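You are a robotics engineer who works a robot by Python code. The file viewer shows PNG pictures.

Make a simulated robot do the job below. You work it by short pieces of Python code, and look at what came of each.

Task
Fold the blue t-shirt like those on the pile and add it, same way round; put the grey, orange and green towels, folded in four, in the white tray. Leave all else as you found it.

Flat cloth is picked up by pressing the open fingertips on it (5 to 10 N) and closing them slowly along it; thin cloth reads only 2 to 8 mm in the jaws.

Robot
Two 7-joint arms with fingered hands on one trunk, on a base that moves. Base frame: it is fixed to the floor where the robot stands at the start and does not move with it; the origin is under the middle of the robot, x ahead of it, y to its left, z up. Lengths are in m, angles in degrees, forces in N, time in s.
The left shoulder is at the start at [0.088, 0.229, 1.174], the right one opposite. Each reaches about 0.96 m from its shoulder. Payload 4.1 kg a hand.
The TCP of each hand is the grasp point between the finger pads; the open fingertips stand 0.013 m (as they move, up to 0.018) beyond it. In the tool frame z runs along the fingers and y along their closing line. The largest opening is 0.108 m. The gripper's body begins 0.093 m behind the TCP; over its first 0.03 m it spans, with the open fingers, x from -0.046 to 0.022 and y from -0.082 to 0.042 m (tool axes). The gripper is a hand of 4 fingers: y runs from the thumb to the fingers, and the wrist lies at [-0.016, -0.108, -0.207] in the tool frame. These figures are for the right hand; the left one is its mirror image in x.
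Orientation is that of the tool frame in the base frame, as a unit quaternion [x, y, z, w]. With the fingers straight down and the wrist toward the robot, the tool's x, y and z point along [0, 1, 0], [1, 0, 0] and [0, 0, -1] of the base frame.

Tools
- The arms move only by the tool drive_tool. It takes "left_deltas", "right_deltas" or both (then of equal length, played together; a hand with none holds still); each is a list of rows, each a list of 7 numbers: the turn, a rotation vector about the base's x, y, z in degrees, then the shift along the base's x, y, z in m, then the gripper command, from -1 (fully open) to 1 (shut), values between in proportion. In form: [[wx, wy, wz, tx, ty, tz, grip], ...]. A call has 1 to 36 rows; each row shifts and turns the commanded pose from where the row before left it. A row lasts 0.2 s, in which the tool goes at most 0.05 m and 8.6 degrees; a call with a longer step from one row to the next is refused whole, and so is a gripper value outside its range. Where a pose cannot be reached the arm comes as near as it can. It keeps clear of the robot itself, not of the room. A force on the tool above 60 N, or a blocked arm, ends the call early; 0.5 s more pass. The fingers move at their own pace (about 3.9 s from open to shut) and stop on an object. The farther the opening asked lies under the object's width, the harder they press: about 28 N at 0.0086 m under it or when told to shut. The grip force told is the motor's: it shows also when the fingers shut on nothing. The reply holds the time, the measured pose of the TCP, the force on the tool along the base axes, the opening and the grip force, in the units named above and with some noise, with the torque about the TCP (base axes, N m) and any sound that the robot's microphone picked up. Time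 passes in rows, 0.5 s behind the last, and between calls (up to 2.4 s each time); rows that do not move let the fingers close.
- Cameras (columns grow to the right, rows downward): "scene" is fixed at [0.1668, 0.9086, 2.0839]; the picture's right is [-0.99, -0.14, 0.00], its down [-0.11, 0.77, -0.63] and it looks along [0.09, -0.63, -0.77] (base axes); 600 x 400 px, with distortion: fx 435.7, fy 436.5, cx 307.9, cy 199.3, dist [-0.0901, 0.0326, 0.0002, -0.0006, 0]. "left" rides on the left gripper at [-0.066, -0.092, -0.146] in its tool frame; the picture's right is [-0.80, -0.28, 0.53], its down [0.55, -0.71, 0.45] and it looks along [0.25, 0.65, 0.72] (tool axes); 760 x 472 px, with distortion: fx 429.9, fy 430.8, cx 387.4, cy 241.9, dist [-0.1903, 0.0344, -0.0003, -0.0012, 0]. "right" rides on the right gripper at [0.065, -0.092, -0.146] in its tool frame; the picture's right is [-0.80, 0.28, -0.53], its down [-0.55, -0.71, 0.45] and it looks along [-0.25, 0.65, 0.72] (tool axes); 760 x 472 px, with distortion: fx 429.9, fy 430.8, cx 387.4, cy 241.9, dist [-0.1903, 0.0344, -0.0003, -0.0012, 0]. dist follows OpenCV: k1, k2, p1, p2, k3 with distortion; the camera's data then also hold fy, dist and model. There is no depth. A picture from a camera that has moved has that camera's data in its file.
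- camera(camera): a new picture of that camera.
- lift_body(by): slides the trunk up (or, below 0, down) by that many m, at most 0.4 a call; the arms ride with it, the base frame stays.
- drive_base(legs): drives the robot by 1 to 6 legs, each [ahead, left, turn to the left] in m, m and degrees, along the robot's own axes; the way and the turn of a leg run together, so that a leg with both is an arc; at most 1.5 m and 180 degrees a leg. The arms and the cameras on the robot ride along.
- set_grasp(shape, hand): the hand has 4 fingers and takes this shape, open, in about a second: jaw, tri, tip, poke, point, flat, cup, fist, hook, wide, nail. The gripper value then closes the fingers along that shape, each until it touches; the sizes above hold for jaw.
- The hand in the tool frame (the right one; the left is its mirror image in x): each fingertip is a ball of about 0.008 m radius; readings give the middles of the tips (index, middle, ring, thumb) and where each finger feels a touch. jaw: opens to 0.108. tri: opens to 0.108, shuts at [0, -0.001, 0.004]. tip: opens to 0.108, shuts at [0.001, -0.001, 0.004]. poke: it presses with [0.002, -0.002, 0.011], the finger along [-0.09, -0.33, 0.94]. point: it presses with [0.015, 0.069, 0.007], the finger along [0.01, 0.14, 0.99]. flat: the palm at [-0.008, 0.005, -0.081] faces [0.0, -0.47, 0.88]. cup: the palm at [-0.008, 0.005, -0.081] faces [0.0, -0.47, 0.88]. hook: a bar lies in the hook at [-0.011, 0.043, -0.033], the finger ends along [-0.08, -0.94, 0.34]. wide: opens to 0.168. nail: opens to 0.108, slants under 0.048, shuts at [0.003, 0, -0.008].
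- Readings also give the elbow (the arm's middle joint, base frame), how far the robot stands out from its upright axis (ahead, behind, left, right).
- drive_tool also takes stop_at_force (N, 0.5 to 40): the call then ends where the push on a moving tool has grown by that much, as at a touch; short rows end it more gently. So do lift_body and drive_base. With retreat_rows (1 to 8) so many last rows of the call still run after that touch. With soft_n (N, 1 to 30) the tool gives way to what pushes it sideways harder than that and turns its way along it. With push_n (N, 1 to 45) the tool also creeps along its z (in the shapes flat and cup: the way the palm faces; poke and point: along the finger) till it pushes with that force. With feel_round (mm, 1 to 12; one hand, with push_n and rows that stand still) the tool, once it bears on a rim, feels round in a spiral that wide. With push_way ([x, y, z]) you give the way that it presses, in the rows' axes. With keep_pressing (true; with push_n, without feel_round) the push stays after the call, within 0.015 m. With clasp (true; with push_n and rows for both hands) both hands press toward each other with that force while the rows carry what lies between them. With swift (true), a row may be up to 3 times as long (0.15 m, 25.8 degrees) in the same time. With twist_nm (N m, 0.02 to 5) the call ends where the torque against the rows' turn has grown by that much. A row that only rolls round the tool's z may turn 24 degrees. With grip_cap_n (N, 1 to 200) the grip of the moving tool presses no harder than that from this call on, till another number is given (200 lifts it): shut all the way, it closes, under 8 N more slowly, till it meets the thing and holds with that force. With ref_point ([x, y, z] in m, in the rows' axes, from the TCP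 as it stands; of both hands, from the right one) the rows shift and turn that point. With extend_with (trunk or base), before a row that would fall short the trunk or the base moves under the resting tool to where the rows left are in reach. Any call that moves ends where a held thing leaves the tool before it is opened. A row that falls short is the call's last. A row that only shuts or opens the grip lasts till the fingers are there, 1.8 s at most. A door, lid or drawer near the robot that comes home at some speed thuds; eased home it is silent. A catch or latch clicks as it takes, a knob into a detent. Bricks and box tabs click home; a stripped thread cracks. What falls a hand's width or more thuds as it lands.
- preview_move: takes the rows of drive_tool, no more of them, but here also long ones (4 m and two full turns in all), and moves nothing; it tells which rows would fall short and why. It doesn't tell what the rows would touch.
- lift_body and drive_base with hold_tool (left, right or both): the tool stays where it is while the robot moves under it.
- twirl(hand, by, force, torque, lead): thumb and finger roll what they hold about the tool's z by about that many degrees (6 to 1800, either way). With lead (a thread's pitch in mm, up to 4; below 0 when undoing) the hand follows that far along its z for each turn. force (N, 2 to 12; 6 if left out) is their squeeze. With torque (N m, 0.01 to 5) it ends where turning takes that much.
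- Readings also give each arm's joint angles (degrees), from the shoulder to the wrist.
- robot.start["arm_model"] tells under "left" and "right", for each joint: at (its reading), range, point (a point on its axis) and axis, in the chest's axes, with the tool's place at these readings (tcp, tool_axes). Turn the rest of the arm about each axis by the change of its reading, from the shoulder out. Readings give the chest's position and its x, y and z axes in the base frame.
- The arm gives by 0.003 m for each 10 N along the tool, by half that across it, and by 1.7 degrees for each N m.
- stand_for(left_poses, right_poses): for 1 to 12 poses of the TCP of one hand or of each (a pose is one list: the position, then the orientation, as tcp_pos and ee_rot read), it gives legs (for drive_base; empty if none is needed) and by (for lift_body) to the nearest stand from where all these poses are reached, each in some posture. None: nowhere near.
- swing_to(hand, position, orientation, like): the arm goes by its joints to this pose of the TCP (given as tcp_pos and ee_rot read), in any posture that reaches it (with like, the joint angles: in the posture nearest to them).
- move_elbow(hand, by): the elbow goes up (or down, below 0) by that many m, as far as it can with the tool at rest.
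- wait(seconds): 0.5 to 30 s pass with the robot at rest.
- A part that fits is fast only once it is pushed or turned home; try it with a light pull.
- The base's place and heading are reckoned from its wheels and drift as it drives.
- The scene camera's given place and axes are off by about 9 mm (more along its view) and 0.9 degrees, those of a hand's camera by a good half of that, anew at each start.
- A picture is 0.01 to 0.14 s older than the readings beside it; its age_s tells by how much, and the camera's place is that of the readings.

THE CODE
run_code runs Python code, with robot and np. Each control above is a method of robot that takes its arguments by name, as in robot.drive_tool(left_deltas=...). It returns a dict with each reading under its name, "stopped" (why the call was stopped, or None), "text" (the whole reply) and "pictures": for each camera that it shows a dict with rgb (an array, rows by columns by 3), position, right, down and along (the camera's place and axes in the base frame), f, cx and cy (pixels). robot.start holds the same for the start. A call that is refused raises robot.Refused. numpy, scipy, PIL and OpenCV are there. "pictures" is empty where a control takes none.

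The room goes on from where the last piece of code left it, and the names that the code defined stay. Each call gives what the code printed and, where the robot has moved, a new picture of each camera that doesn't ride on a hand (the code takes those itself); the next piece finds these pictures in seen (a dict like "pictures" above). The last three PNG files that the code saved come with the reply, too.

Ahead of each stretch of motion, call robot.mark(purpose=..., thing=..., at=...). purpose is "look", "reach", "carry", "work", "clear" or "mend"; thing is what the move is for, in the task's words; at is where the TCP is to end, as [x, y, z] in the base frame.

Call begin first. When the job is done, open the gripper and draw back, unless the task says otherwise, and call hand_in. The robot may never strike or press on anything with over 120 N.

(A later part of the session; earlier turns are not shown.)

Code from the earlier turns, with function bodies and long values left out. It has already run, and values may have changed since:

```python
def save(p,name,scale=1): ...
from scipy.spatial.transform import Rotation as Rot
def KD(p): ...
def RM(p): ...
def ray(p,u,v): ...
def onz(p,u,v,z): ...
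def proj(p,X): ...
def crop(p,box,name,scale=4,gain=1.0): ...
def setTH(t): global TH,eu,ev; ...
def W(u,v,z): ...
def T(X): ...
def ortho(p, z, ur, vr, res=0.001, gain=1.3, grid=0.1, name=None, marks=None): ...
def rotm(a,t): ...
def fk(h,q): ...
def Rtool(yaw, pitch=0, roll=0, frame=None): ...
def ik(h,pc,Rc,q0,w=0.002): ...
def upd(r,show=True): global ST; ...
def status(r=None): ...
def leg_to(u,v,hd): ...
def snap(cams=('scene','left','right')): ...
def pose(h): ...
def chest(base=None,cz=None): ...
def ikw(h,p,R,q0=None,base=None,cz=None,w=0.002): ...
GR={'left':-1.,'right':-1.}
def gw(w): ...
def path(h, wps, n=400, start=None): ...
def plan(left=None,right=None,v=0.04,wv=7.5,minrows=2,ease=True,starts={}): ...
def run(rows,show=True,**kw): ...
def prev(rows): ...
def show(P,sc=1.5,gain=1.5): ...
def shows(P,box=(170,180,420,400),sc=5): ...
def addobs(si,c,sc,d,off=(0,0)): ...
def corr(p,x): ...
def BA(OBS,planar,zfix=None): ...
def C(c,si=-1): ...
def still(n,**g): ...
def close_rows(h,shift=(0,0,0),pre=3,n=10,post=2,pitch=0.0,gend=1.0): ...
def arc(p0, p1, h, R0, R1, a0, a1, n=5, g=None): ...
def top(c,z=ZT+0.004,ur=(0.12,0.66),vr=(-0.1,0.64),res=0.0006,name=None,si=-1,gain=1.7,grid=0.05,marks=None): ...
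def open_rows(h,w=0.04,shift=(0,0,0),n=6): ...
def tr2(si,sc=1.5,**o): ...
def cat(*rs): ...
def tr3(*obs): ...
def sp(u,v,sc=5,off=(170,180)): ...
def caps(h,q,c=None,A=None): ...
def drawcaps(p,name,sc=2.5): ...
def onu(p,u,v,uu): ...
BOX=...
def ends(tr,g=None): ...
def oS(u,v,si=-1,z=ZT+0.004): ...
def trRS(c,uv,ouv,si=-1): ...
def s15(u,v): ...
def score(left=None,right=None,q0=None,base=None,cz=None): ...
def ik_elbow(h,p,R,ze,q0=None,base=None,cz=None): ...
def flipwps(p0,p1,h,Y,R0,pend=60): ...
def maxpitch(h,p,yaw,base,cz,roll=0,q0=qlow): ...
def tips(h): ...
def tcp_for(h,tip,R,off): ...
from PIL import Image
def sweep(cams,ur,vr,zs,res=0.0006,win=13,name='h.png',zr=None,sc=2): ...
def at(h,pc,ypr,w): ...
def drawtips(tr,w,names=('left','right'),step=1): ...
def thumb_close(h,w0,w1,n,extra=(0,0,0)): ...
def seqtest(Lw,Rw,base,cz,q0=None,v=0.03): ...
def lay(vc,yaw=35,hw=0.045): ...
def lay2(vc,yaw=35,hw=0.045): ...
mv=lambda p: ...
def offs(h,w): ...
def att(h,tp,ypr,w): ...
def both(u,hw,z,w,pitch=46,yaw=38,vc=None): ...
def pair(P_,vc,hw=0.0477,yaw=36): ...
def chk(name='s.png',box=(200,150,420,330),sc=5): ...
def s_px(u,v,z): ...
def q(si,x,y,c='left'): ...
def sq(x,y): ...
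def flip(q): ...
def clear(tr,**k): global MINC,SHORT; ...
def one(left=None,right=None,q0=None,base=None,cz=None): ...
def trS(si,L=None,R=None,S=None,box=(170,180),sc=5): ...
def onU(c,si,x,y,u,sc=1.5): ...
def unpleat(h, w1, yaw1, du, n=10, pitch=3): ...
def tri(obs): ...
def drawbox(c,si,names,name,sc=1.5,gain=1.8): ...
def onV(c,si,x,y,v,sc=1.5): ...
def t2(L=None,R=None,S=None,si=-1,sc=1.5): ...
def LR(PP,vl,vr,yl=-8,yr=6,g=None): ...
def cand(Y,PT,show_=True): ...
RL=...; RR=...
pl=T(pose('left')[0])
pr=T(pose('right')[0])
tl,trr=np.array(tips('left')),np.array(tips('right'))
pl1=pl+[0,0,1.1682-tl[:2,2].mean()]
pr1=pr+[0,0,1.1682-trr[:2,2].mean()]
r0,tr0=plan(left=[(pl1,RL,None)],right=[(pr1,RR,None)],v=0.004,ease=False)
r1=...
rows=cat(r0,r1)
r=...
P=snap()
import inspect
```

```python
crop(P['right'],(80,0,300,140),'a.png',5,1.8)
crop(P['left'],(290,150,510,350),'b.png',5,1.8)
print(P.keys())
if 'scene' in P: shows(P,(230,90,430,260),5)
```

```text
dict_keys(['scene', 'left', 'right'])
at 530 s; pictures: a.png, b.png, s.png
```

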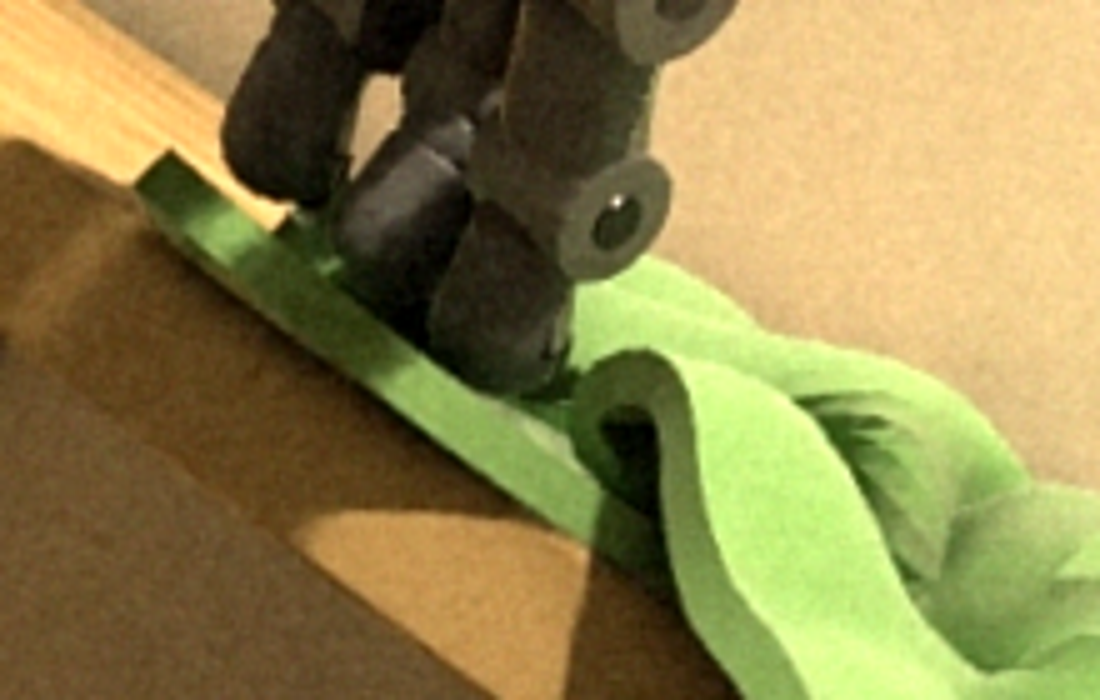

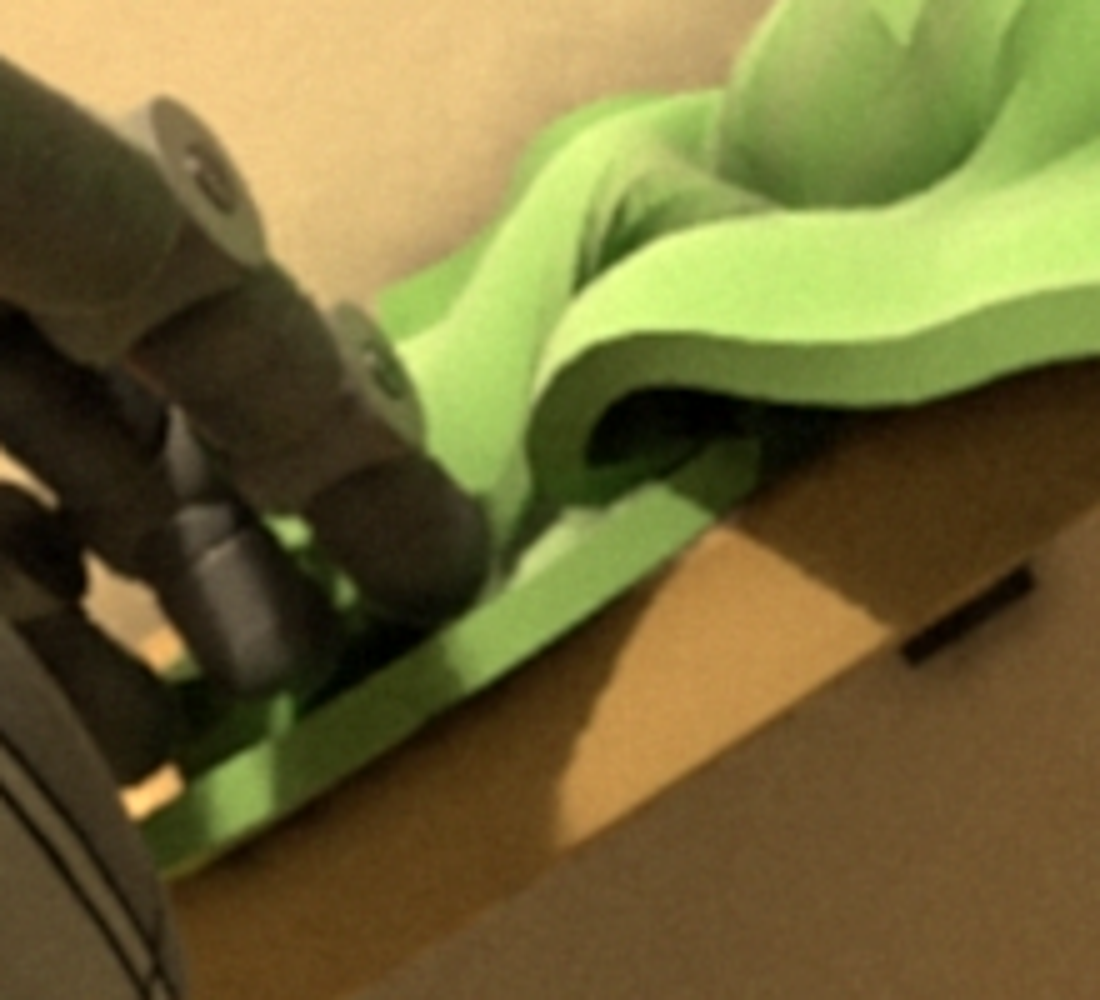

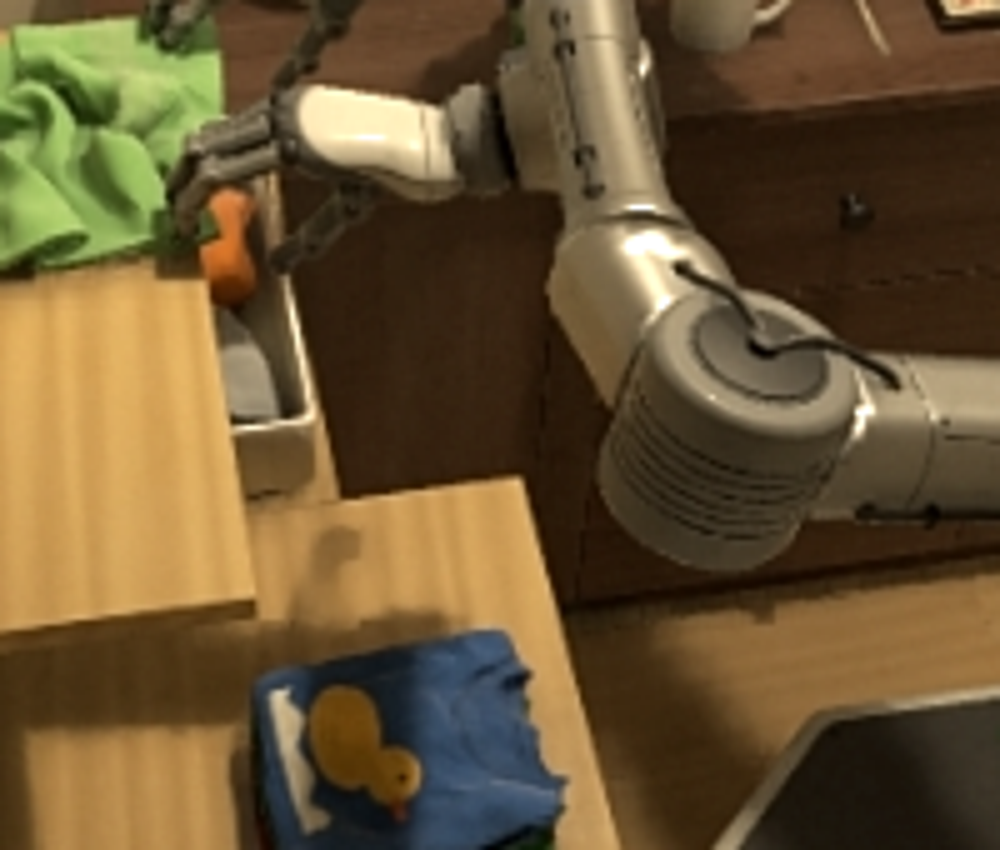

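```python
for si in range(134,141):
    try:
        c=C('left',si);print(si,np.round(T(np.array(c['position'])),3),np.round(T(np.array(C('right',si)['position'])),3))
    except Exception as e: print(si,e)
def cropat(cam,si,X,half=70,sc=5,gain=1.8):
    p=C(cam,si);x,y=np.ravel(proj(p,W(*X)))[:2]
    a=np.clip(255*((np.asarray(p['rgb'])/255.)*gain)**0.85,0,255).astype(np.uint8)
    im=Image.fromarray(a).crop((int(x-half),int(y-half),int(x+half),int(y+half)))
    return im.resize((int(2*half*sc),)*2,Image.BICUBIC)
def sheet(ims,name,cols=3):
    w,h=ims[0].size;rows=(len(ims)+cols-1)//cols
    S=Image.new('RGB',(w*cols,h*rows))
    for i,im in enumerate(ims): S.paste(im.resize((w,h)),((i%cols)*w,(i//cols)*h))
    S.save(name)
sheet([cropat('left',si,(0.43,-0.16,1.165),70,3.5) for si in range(135,141)],'a.png')
sheet([cropat('right',si,(0.43,-0.16,1.165),70,3.5) for si in range(135,141)],'b.png')
sheet([cropat('scene',si,(0.46,-0.2,1.165),40,6,1.3) for si in range(135,141)],'s.png')
```

```text
134 [0.058 0.032 1.105] [ 0.132 -0.222  1.228]
135 [0.058 0.031 1.105] [ 0.298 -0.411  1.011]
136 [0.058 0.031 1.105] [ 0.237 -0.395  1.061]
137 [ 0.182 -0.205  1.293] [ 0.186 -0.316  1.295]
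138 [ 0.23  -0.227  1.208] [ 0.238 -0.305  1.199]
139 [ 0.196 -0.222  1.201] [ 0.175 -0.308  1.189]
140 [ 0.196 -0.222  1.201] [ 0.175 -0.308  1.189]
Traceback (most recent call last):
  File "code255", line 16, in <module>
    sheet([cropat('right',si,(0.43,-0.16,1.165),70,3.5) for si in range(135,141)],'b.png')
           ~~~~~~^^^^^^^^^^^^^^^^^^^^^^^^^^^^^^^^^^^^^^
  File "code255", line 8, in cropat
    im=Image.fromarray(a).crop((int(x-half),int(y-half),int(x+half),int(y+half)))
OverflowError: signed integer is greater than maximum
at 530 s; pictures: a.png
```

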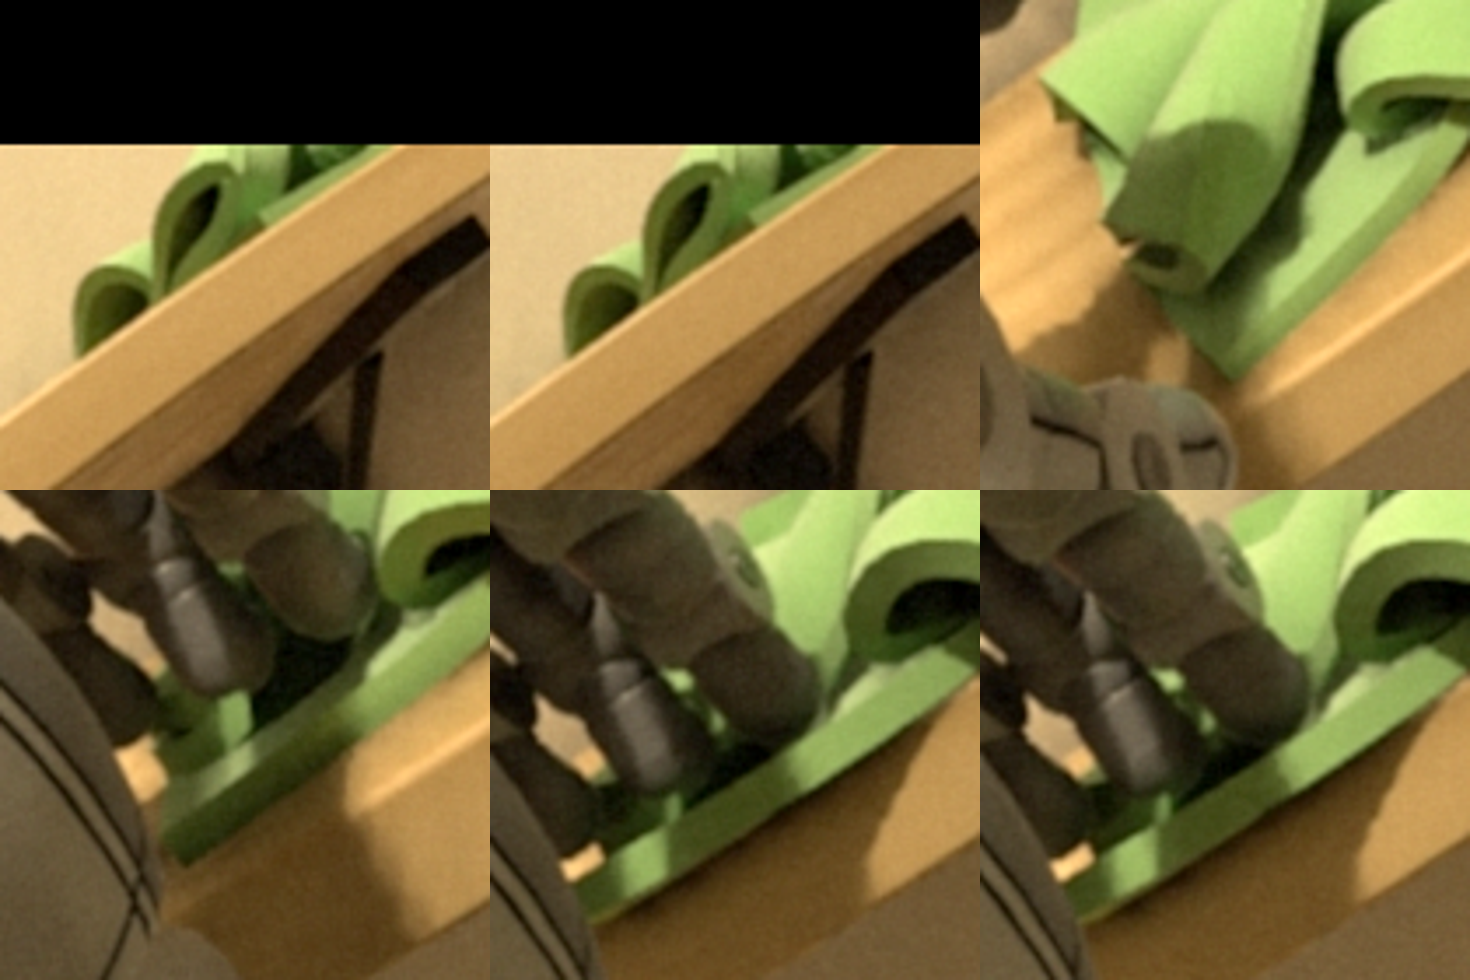

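```python
a=top('left',1.168,(0.36,0.52),(-0.27,-0.11),0.00025,'a.png',137,1.8,0.02)
b=top('right',1.168,(0.36,0.52),(-0.27,-0.11),0.00025,'b.png',137,1.8,0.02)
s=top('scene',1.168,(0.34,0.64),(-0.42,-0.08),0.0004,'s.png',140,1.4,0.05)
```

```text
at 530 s; pictures: a.png, b.png, s.png
```

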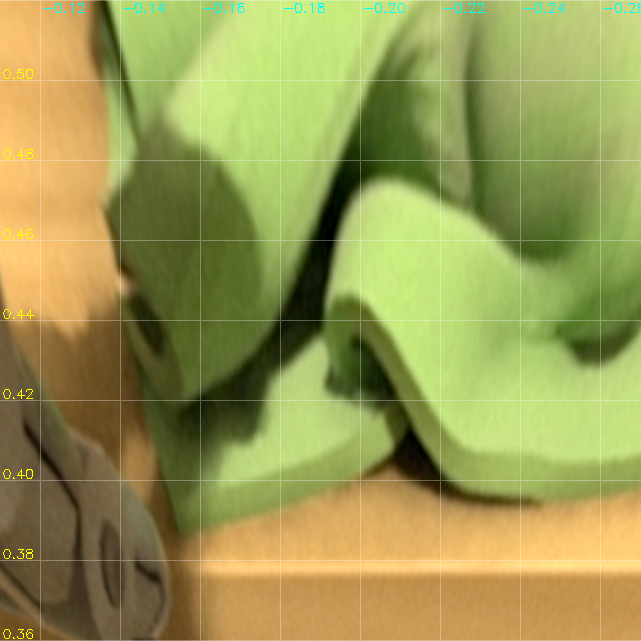

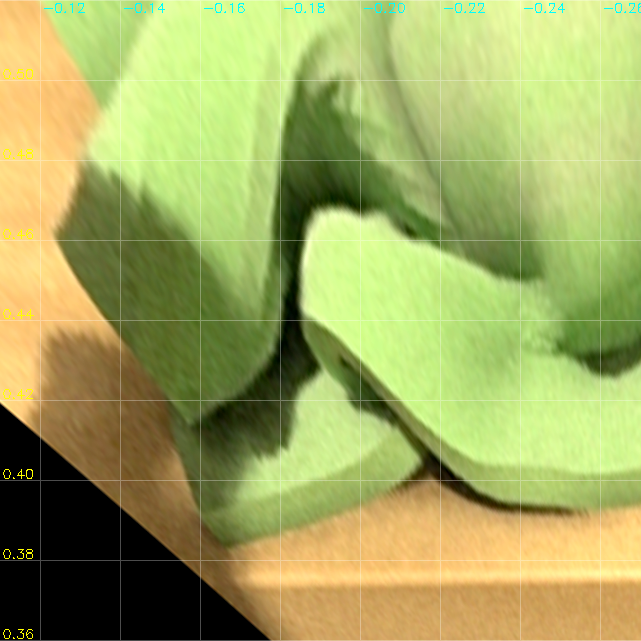

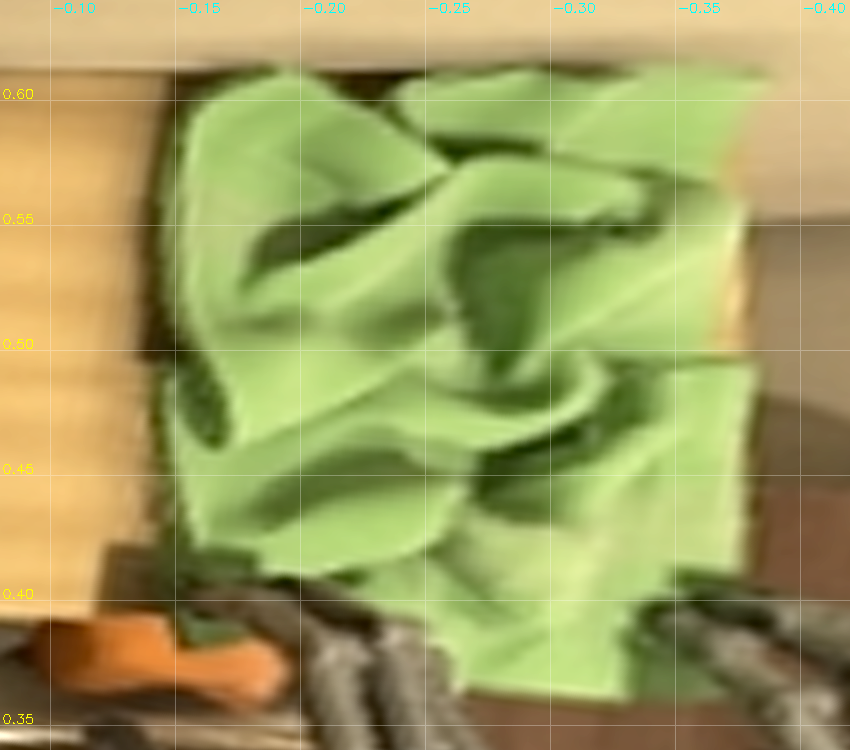

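```python
robot.mark(purpose='reach',thing='green towel',at=list(W(0.381,-0.339,1.167)))
rr=thumb_close('right',0.092,0.008,16,(-0.001,0,0.001))+[[0,0,0,0,0,0,1.0]]*3
r=run({'right_deltas':rr},grip_cap_n=14)
print(tips('right'))
p,R=pose('right')
rows,tr=plan(right=[(T(p)+np.array([-0.004,-0.05,0.003]),RR,1.0)],v=0.012)
clear(tr);r=prev(rows)
P=snap();show(P)
```

```text
t=535.2 stopped=None
 L uvz=[ 0.3655 -0.1673  1.1526] w=0.0601 gf=0.1 F=[ 1.5 -1.3  8.8] q=[ 101   28  -77  104 -155   90  -85] elb=[0.16 0.19 1.33]
 R uvz=[ 0.3797 -0.3397  1.1678] w=0.0050 gf=14.2 F=[ 0.5 -0.2  3.5] q=[  50   79  -30  117 -139   47 -126] elb=[-0.05 -0.64  1.22]
 base uv=[-0.301 -0.054] hd=17.5 chest z=1.209
[array([ 0.3845, -0.3302,  1.1682]), array([ 0.3872, -0.3484,  1.171 ]), array([ 0.3873, -0.3655,  1.1708]), array([ 0.3785, -0.3388,  1.166 ])]
n 7 short {} {('left', 'shelf'): ((0.018), 'fing', 0), ('right', 'shelf'): ((0.024), 'fing', 0), 'arms': ((0.042), 'cam', 'cam', 0)} {'right': array([  47.,   86.,  -31.,  112., -132.,   37., -130.])}
6 rows; every row is in reach
right fingertips at the last pose, as now bent (base frame): [[0.479, -0.247, 1.17], [0.487, -0.264, 1.172], [0.491, -0.28, 1.172], [0.474, -0.257, 1.168]]
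snap 141
at 535 s; pictures: scene, l.png, r.png
```

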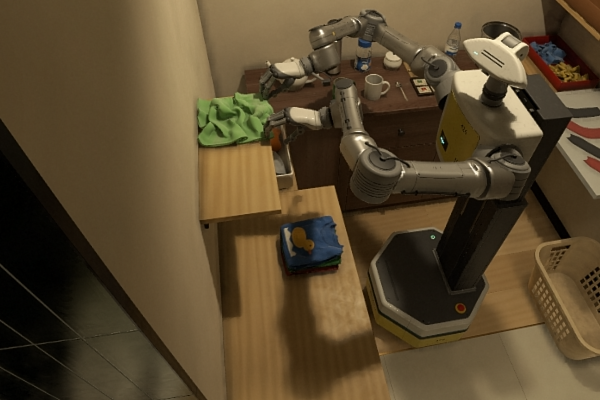

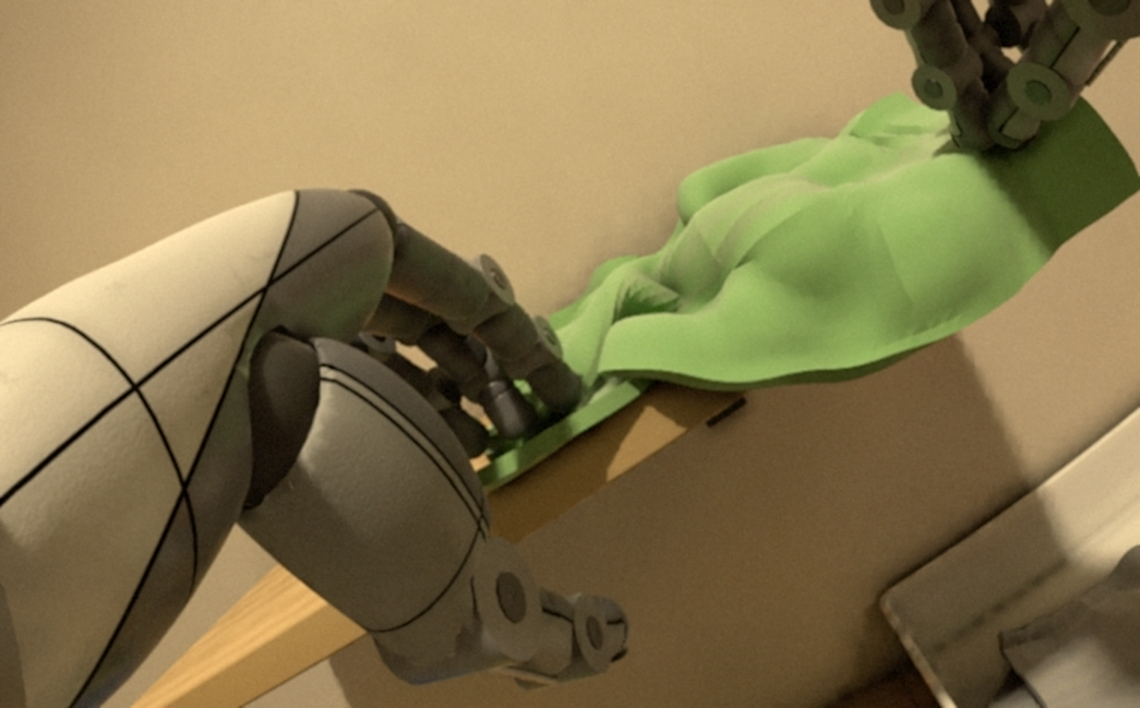

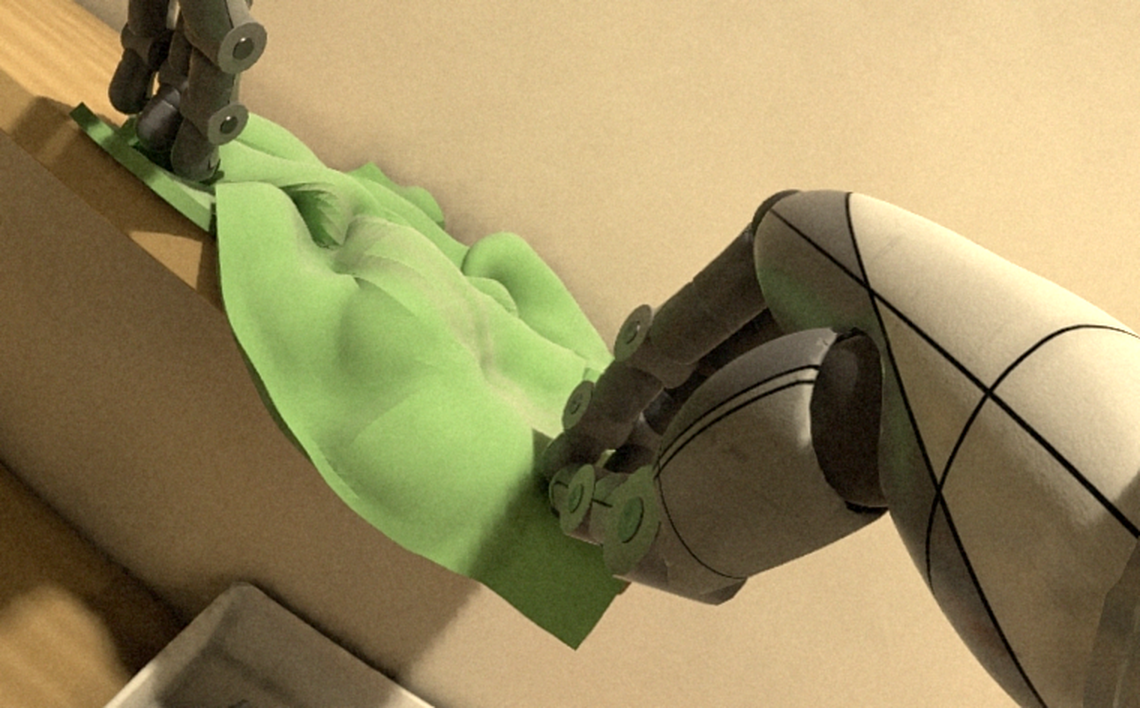

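```python
crop(P['left'],(580,20,760,200),'a.png',5,1.8)
crop(P['right'],(290,250,470,450),'b.png',5,1.8)
s=top('scene',1.16,(0.32,0.64),(-0.44,-0.08),0.0004,'s.png',-1,1.4,0.05)
print(t2(L=(1140,192),R=(577,649)), t2(L=(1058,250),R=(482,582)))
print(r['text'])
```

```text
(array([ 0.385, -0.369,  1.12 ]), [0.0004, 0.0004]) (array([ 0.385, -0.332,  1.121]), [0.0007, 0.0007])
every row is in reach
right fingertips at the last pose, as now bent (base frame): [[0.479, -0.247, 1.17], [0.487, -0.264, 1.172], [0.491, -0.28, 1.172], [0.474, -0.257, 1.168]]
at 535 s; pictures: a.png, b.png, s.png
```

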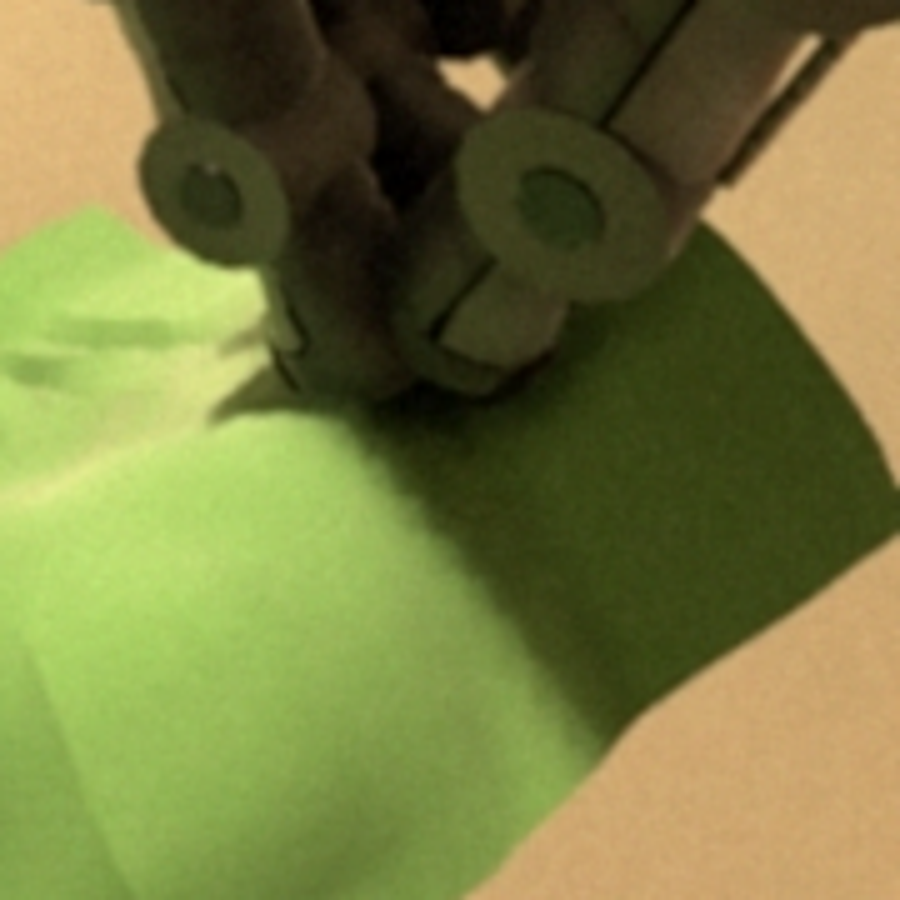

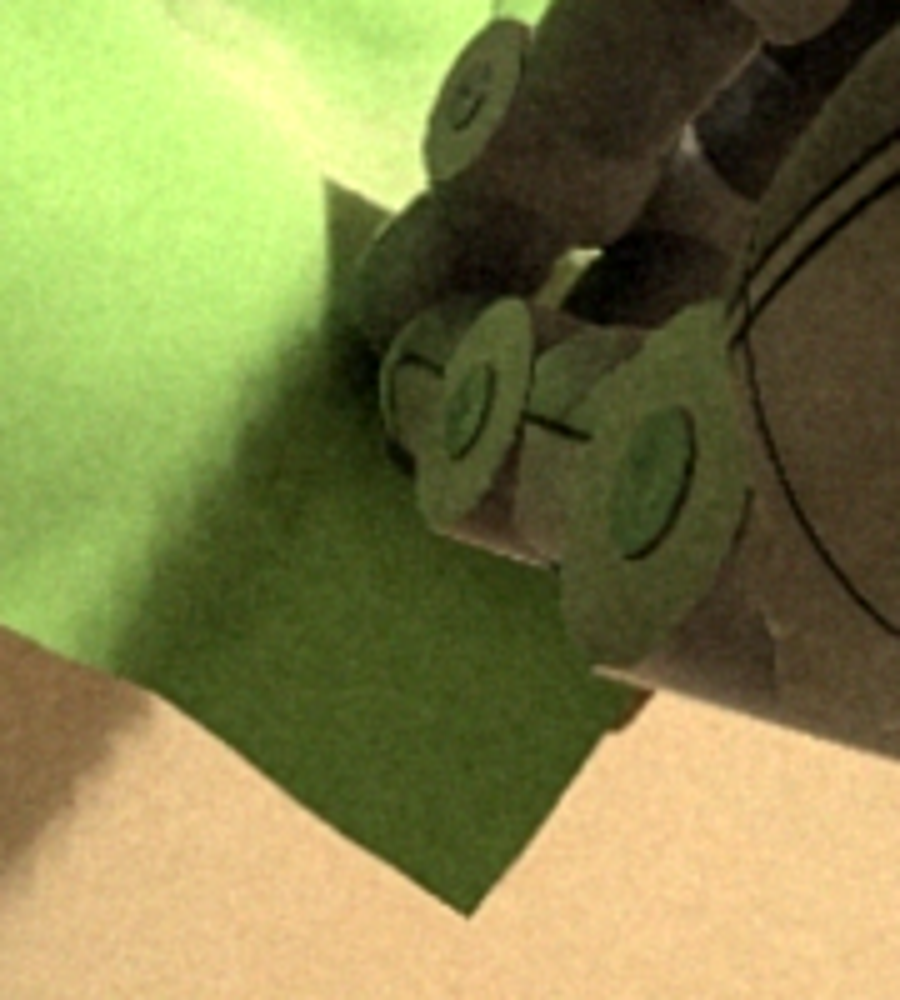

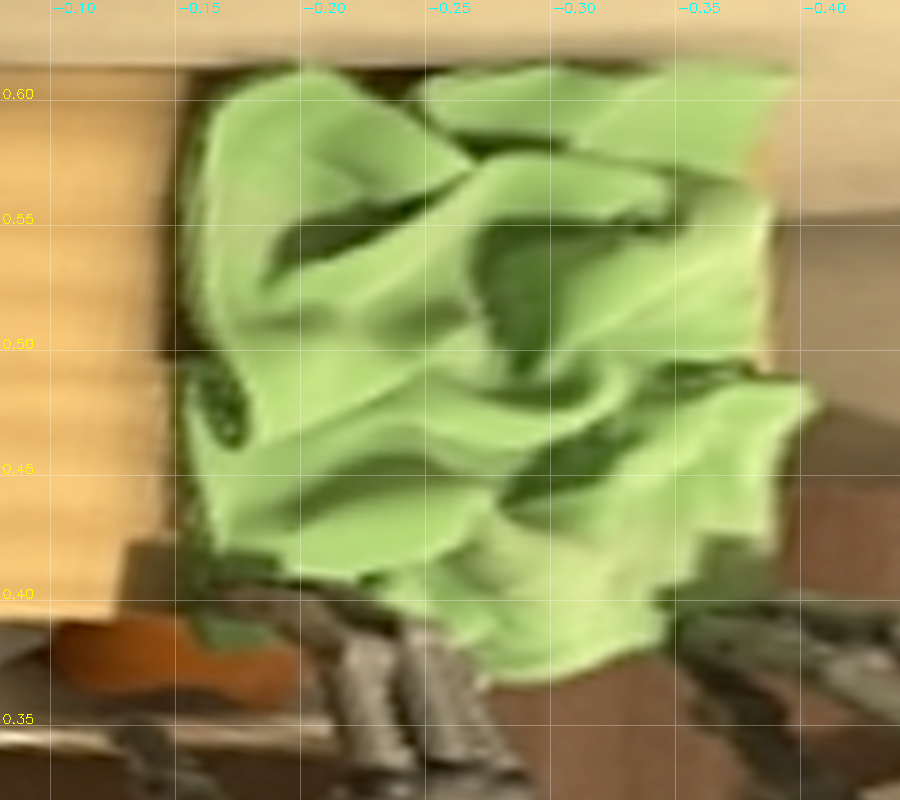

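```python
for pit in (40,50,55,60,65):
  for yaw in (10,0):
    p,tp=at('right',(0.399,-0.338,1.173),(yaw,pit,0),0.075)
    print(pit,yaw,p.round(3),tp.round(3).tolist())
    one(right=(p,(yaw,pit,0)))
for pit in (45,50,55,60):
    p,tp=at('left',(0.399,-0.18,1.173),(-5,pit,0),0.06)
    print('L',pit,p.round(3));one(left=(p,(-5,pit,0)))
print([ (j['range']) for j in robot.start['arm_model']['left']['joints']] if 'joints' in robot.start['arm_model']['left'] else robot.start['arm_model']['left'])
```

```text
40 10 [ 0.362 -0.344  1.147] [[0.397, -0.329, 1.173], [0.401, -0.347, 1.173], [0.401, -0.365, 1.176], [0.331, -0.354, 1.116]]
n 1 short {} {('left', 'shelf'): ((0.018), 'fing', 0), ('right', 'shelf'): ((0.011), 'fing', 0), 'arms': ((0.044), 'cam', 'cam', 0)} {'right': array([  46.,   80.,  -29.,  119., -141.,   46., -124.])}
40 0 [ 0.362 -0.338  1.147] [[0.399, -0.329, 1.173], [0.399, -0.347, 1.173], [0.396, -0.365, 1.176], [0.329, -0.342, 1.116]]
n 1 short {} {('left', 'shelf'): ((0.018), 'fing', 0), ('right', 'shelf'): ((0.012), 'fing', 0), 'arms': ((0.007), 'cam', 'cam', 0)} {'right': array([  49.,   74.,  -29.,  124., -150.,   65., -117.])}
50 10 [ 0.367 -0.343  1.141] [[0.397, -0.329, 1.173], [0.401, -0.347, 1.173], [0.401, -0.365, 1.176], [0.342, -0.352, 1.105]]
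n 1 short {} {('left', 'shelf'): ((0.018), 'fing', 0), ('right', 'shelf'): ((0.008), 'fing', 0), 'arms': ((0.053), 'cam', 'cam', 0)} {'right': array([  35.,   75.,  -21.,  123., -158.,   44., -117.])}
50 0 [ 0.367 -0.338  1.141] [[0.399, -0.329, 1.173], [0.399, -0.347, 1.173], [0.396, -0.365, 1.176], [0.34, -0.342, 1.105]]
n 1 short {} {('left', 'shelf'): ((0.018), 'fing', 0), ('right', 'shelf'): ((0.01), 'fing', 0), 'arms': ((0.02), 'cam', 'cam', 0)} {'right': array([  30.,   54.,   -5.,  127., -163.,   63., -136.])}
55 10 [ 0.37  -0.343  1.138] [[0.397, -0.329, 1.173], [0.401, -0.347, 1.173], [0.4, -0.365, 1.175], [0.348, -0.351, 1.1]]
n 1 short {} {('left', 'shelf'): ((0.018), 'fing', 0), ('right', 'shelf'): ((0.007), 'fing', 0)} {'right': array([  27.,   68.,  -12.,  123., -163.,   42., -123.])}
55 0 [ 0.37  -0.338  1.138] [[0.399, -0.329, 1.173], [0.399, -0.347, 1.173], [0.396, -0.365, 1.175], [0.346, -0.342, 1.1]]
n 1 short {} {('left', 'shelf'): ((0.018), 'fing', 0), ('right', 'shelf'): ((0.008), 'fing', 0), 'arms': ((0.032), 'cam', 'cam', 0)} {'right': array([  23.,   29.,   11.,  126., -163.,   59., -165.])}
60 10 [ 0.373 -0.342  1.136] [[0.397, -0.329, 1.173], [0.401, -0.347, 1.173], [0.4, -0.365, 1.175], [0.354, -0.35, 1.096]]
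n 1 short {} {('left', 'shelf'): ((0.018), 'fing', 0), ('right', 'shelf'): ((0.005), 'fing', 0), ('right', 'mugs'): ((0.055), 'elbow', 0)} {'right': array([  21.,   56.,   -3.,  122., -163.,   37., -136.])}
60 0 [ 0.373 -0.338  1.136] [[0.399, -0.329, 1.173], [0.399, -0.347, 1.173], [0.396, -0.365, 1.175], [0.353, -0.342, 1.096]]
n 1 short {} {('left', 'shelf'): ((0.018), 'fing', 0), ('right', 'shelf'): ((0.007), 'fing', 0), 'arms': ((0.047), 'cam', 'cam', 0)} {'right': array([  20.,   24.,   13.,  125., -163.,   51., -171.])}
65 10 [ 0.377 -0.342  1.134] [[0.397, -0.329, 1.173], [0.401, -0.347, 1.173], [0.4, -0.365, 1.175], [0.361, -0.349, 1.092]]
n 1 short {} {('left', 'shelf'): ((0.018), 'fing', 0), ('right', 'shelf'): ((0.003), 'fing', 0), ('right', 'mugs'): ((0.049), 'elbow', 0)} {'right': array([  18.,   47.,    2.,  121., -163.,   31., -145.])}
65 0 [ 0.376 -0.338  1.134] [[0.399, -0.329, 1.173], [0.399, -0.347, 1.173], [0.395, -0.365, 1.175], [0.36, -0.342, 1.092]]
n 1 short {} {('left', 'shelf'): ((0.018), 'fing', 0), ('right', 'shelf'): ((0.005), 'fing', 0)} {'right': array([  18.,   23.,   13.,  123., -163.,   41., -171.])}
L 45 [ 0.37  -0.178  1.149]
n 1 short {} {('left', 'shelf'): ((0.011), 'fing', 0), ('left', 'brk2'): ((0.057), 'fing', 0), ('right', 'shelf'): ((0.027), 'fing', 0), 'arms': ((0.038), 'cam', 'cam', 0)} {'left': array([ 101.,   27.,  -79.,  104., -160.,   91.,  -83.])}
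L 50 [ 0.372 -0.178  1.147]
n 1 short {} {('left', 'shelf'): ((0.01), 'fing', 0), ('left', 'brk2'): ((0.057), 'fing', 0), ('right', 'shelf'): ((0.027), 'fing', 0), 'arms': ((0.047), 'cam', 'cam', 0)} {'left': array([ 105.,   25.,  -86.,  105., -163.,   92.,  -75.])}
L 55 [ 0.374 -0.178  1.145]
n 1 short {} {('left', 'shelf'): ((0.009), 'fing', 0), ('left', 'brk2'): ((0.056), 'fing', 0), ('right', 'shelf'): ((0.027), 'fing', 0), 'arms': ((0.058), 'cam', 'cam', 0)} {'left': array([ 111.,   22.,  -96.,  104., -163.,   93.,  -64.])}
L 60 [ 0.377 -0.178  1.143]
n 1 short {} {('left', 'shelf'): ((0.007), 'fing', 0), ('left', 'brk2'): ((0.055), 'fing', 0), ('right', 'shelf'): ((0.027), 'fing', 0)} {'left': array([ 117.,   18., -105.,  103., -163.,   95.,  -54.])}
{'at': [123.52, 88.39, -68.45, 111.29, -74.77, 97.28, -126.78], 'range': [[-66.0, 170.0], [-23.0, 147.0], [-147.0, 147.0], [2.0, 144.0], [-164.0, 164.0], [-115.0, 115.0], [-172.0, 172.0]], 'point': [[0.0663, 0.165, 0.0006], [0.0843, 0.2286, 0.033], [0.115, 0.3264, 0.0848], [0.2033, 0.5382, 0.2268], [0.2591, 0.4733, 0.2964], [0.3065, 0.2559, 0.3681], [0.3398, 0.256, 0.3243]], 'axis': [[0.001, -0.9552, -0.2961], [-0.5548, -0.2468, 0.7945], [-0.2672, -0.8515, -0.4511], [0.8054, 0.0597, -0.5897], [-0.396, 0.7945, -0.4604], [0.6371, 0.5988, 0.4854], [-0.6058, -0.0004, 0.7957]], 'slides': [False, False, False, False, False, False, False], 'tcp': [0.4157, 0.2398, 0.1616], 'tool_axes': [[-0.0002, 1.0, 0.0003], [1.0, 0.0002, 0.0049], [0.0049, 0.0003, -1.0]]}
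at 535 s; pictures: none, as the robot has not moved
```

```python
RR=Rtool(10,55,0);w=0.075
p1,_=at('right',(0.388,-0.339,1.179),(10,45,0),0.03)
p2,_=at('right',(0.398,-0.338,1.180),(10,55,0),w)
p3,_=at('right',(0.400,-0.338,1.1705),(10,55,0),w)
robot.mark(purpose='mend',thing='green towel',at=list(W(*p3)))
rows,tr=plan(right=[(p1,Rtool(10,45,0),gw(0.03)),(p2,RR,gw(w))],v=0.005,wv=1.2,minrows=13,ease=False)
rows2,tr2=plan(right=[(p3,RR,gw(w))],starts=ends(tr,gw(w)),v=0.003,minrows=3,ease=False)
rows=cat(rows,still(1,right=gw(w)),rows2)
clear(tr);r=prev(rows)
if 'every row' in r['text']:
    r=run(rows);print(tips('right'))
```

```text
n 14 short {} {('left', 'shelf'): ((0.018), 'fing', 0), ('right', 'shelf'): ((0.012), 'fing', 13), 'arms': ((0.042), 'cam', 'cam', 3)} {'right': array([  29.,   69.,  -13.,  124., -163.,   42., -121.])}
18 rows; every row is in reach
right fingertips at the last pose, as now bent (base frame): [[0.46, -0.204, 1.137], [0.467, -0.22, 1.139], [0.472, -0.237, 1.138], [0.456, -0.213, 1.133]]
t=539.4 stopped=None
 L uvz=[ 0.3656 -0.1668  1.1524] w=0.0605 gf=0.2 F=[ 0.2 -0.6  8.6] q=[ 101   28  -77  104 -155   91  -85] elb=[0.16 0.19 1.33]
 R uvz=[ 0.3716 -0.3423  1.1357] w=0.0742 gf=0.1 F=[0.  0.7 5.6] q=[  27   68  -12  124 -164   41 -122] elb=[-0.08 -0.64  1.1 ]
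 base uv=[-0.301 -0.054] hd=17.5 chest z=1.210
[array([ 0.3985, -0.3295,  1.1709]), array([ 0.4022, -0.3474,  1.1716]), array([ 0.4015, -0.3641,  1.173 ]), array([ 0.3481, -0.351 ,  1.0961])]
at 539 s; pictures: scene
```

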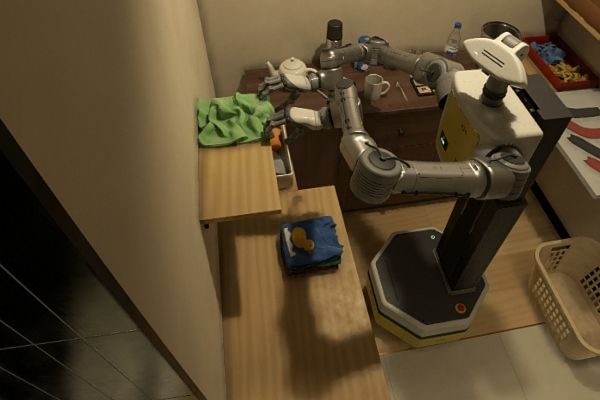

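```python
print(BOX)
p,_=pose('right');robot.mark(purpose='mend',thing='green towel',at=list(p+W(0.017,0,0)))
rows,tr=plan(right=[(T(p)+np.array([0.017,0,-0.0005]),RR,None)],v=0.005,minrows=4)
clear(tr);r=prev(rows)
if 'every row' in r['text']:
    r=run(rows);print(tips('right'))
P=snap();show(P)
```

```text
{'shelf': ([0.393, -0.385, 1.137], [0.62, 0.119, 1.157]), 'wall': ([0.611, -2, 0], [1, 2, 3]), 'table': ([0.162, -0.22, 0.78], [0.62, 0.6, 0.813]), 'pile': ([0.197, -0.033, 0.8], [0.397, 0.14, 0.885]), 'brk1': ([0.43, 0.058, 1.12], [0.62, 0.095, 1.14]), 'brk2': ([0.43, -0.245, 1.12], [0.62, -0.205, 1.14]), 'towels': ([0.44, -0.385, 1.157], [0.62, 0.11, 1.21]), 'trayL': ([0.31, -0.243, 0.81], [0.595, -0.233, 0.889]), 'trayF': ([0.31, -0.575, 0.81], [0.32, -0.233, 0.889]), 'trayR': ([0.31, -0.578, 0.81], [0.595, -0.568, 0.889]), 'brk1b': ([0.53, 0.058, 1.06], [0.62, 0.095, 1.14]), 'brk2b': ([0.53, -0.245, 1.06], [0.62, -0.205, 1.14]), 'side': ([-1.2, -1.2, 0], [0.45, -0.6, 0.83]), 'mugs': ([-0.25, -0.85, 0.8], [0.08, -0.68, 0.93]), 'trayB': ([0.585, -0.575, 0.81], [0.595, -0.233, 0.889])}
n 7 short {} {('left', 'shelf'): ((0.019), 'fing', 6), ('right', 'shelf'): ((-0.008), 'fing', 6)} {'right': array([  29.,   65.,  -13.,  120., -163.,   40., -125.])}
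6 rows; every row is in reach
right fingertips at the last pose, as now bent (base frame): [[0.496, -0.187, 1.17], [0.505, -0.204, 1.17], [0.509, -0.221, 1.171], [0.454, -0.225, 1.096]]
t=541.1 stopped=None
 L uvz=[ 0.3653 -0.1671  1.1523] w=0.0605 gf=0.0 F=[-0.1 -1.   7.8] q=[ 101   28  -77  104 -155   90  -85] elb=[0.16 0.19 1.32]
 R uvz=[ 0.388  -0.3422  1.136 ] w=0.0734 gf=0.1 F=[ 0.1 -2.6  4.9] q=[  26   60   -7  120 -159   40 -134] elb=[-0.07 -0.61  1.06]
 base uv=[-0.301 -0.054] hd=17.5 chest z=1.210
[array([ 0.4143, -0.3288,  1.1708]), array([ 0.4178, -0.347 ,  1.1709]), array([ 0.4176, -0.3641,  1.1734]), array([ 0.3647, -0.3509,  1.0963])]
snap 142
at 541 s; pictures: scene, l.png, r.png
```

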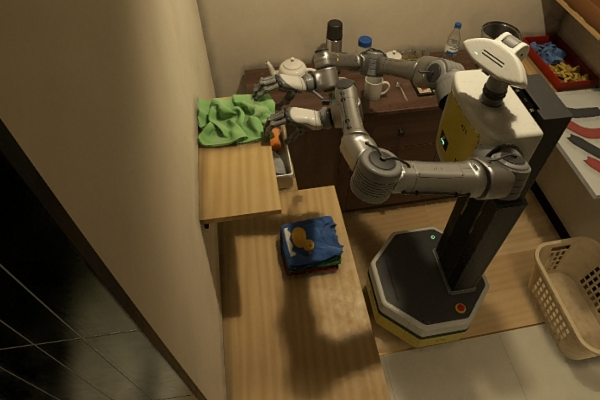

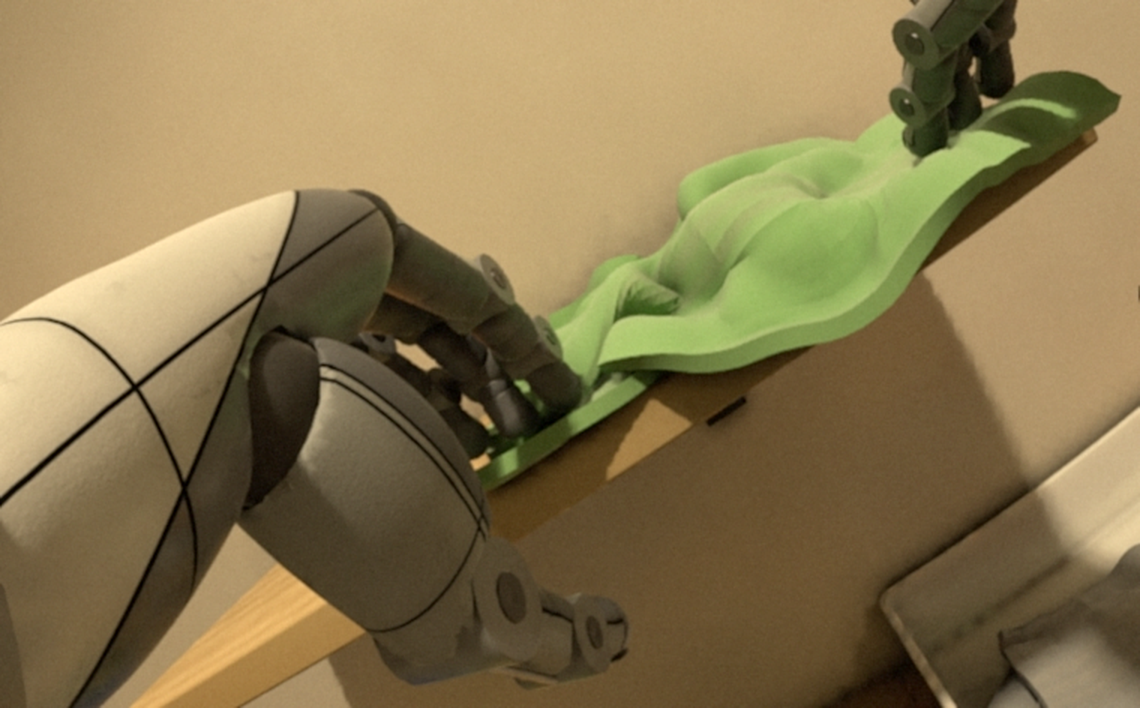

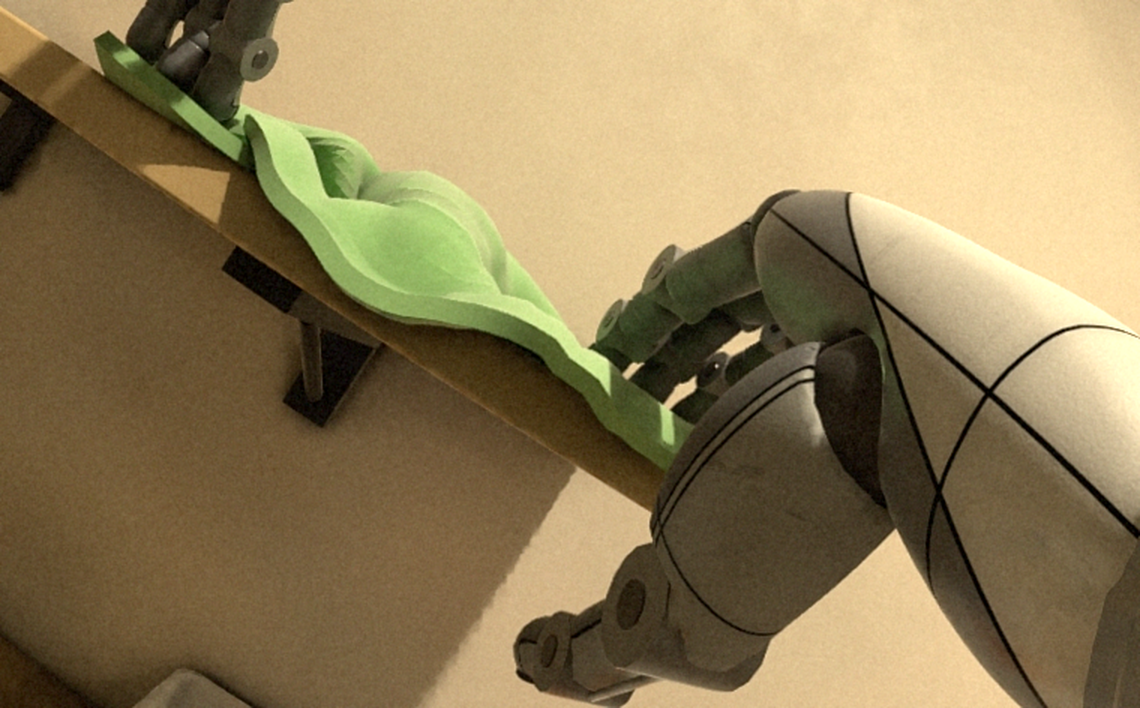

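```python
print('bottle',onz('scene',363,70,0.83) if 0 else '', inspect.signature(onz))
def fw(h,pc,ypr,w,g=None): return (at(h,pc,ypr,w)[0],Rtool(*ypr),gw(w) if g is None else g)
def lin(h,wps,ns):
    # straight segments with given row counts
    p,R=pose(h);g=GR[h];rows=[];ps=[p];Rs=[R]
    for (x,R1,g1),n in zip(wps,ns):
        p1=W(*x);rv=np.degrees(Rot.from_matrix(R1@R.T).as_rotvec())
        for i in range(n):
            rows.append(list(rv/n)+list((p1-p)/n)+[float(np.clip(g+(g1-g)*(i+1)/n,-1,1))])
            ps.append(p+(p1-p)*(i+1)/n);Rs.append(Rot.from_rotvec(np.radians(rv)*(i+1)/n).as_matrix()@R)
        p,R,g=p1,R1,g1
    return {h+'_deltas':rows},{h:(np.array(ps),np.array(Rs))}
Y=(10,55,0)
wps=[fw('right',(0.416,-0.338,1.178),Y,0.066),fw('right',(0.402,-0.338,1.178),Y,0.048),fw('right',(0.402,-0.338,1.172),Y,0.036),fw('right',(0.401,-0.338,1.172),Y,0.022),fw('right',(0.394,-0.338,1.174),Y,0.008),fw('right',(0.393,-0.338,1.175),Y,0.004,1.0)]
rows,tr=lin('right',wps,[2,4,3,3,4,3])
for (x,R_,g),w in zip(wps,(0.066,0.048,0.036,0.022,0.008,0.004)): print(x.round(3),(x+T(R_@offs('right',w)[3])).round(3))
clear(tr);r=prev(rows)
```

```text
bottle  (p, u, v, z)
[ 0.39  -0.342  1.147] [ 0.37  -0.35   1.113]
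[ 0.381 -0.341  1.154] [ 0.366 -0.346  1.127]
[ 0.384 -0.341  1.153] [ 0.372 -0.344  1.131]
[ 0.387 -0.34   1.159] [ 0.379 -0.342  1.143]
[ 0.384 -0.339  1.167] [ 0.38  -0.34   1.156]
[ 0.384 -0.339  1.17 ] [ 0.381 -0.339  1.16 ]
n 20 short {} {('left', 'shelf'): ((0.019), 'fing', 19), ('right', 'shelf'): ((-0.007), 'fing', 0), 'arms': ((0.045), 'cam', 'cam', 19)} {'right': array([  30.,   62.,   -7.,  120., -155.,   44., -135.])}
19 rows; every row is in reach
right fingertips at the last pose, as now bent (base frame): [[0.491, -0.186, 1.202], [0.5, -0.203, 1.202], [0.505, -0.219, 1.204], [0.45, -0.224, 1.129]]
at 541 s; pictures: scene
```

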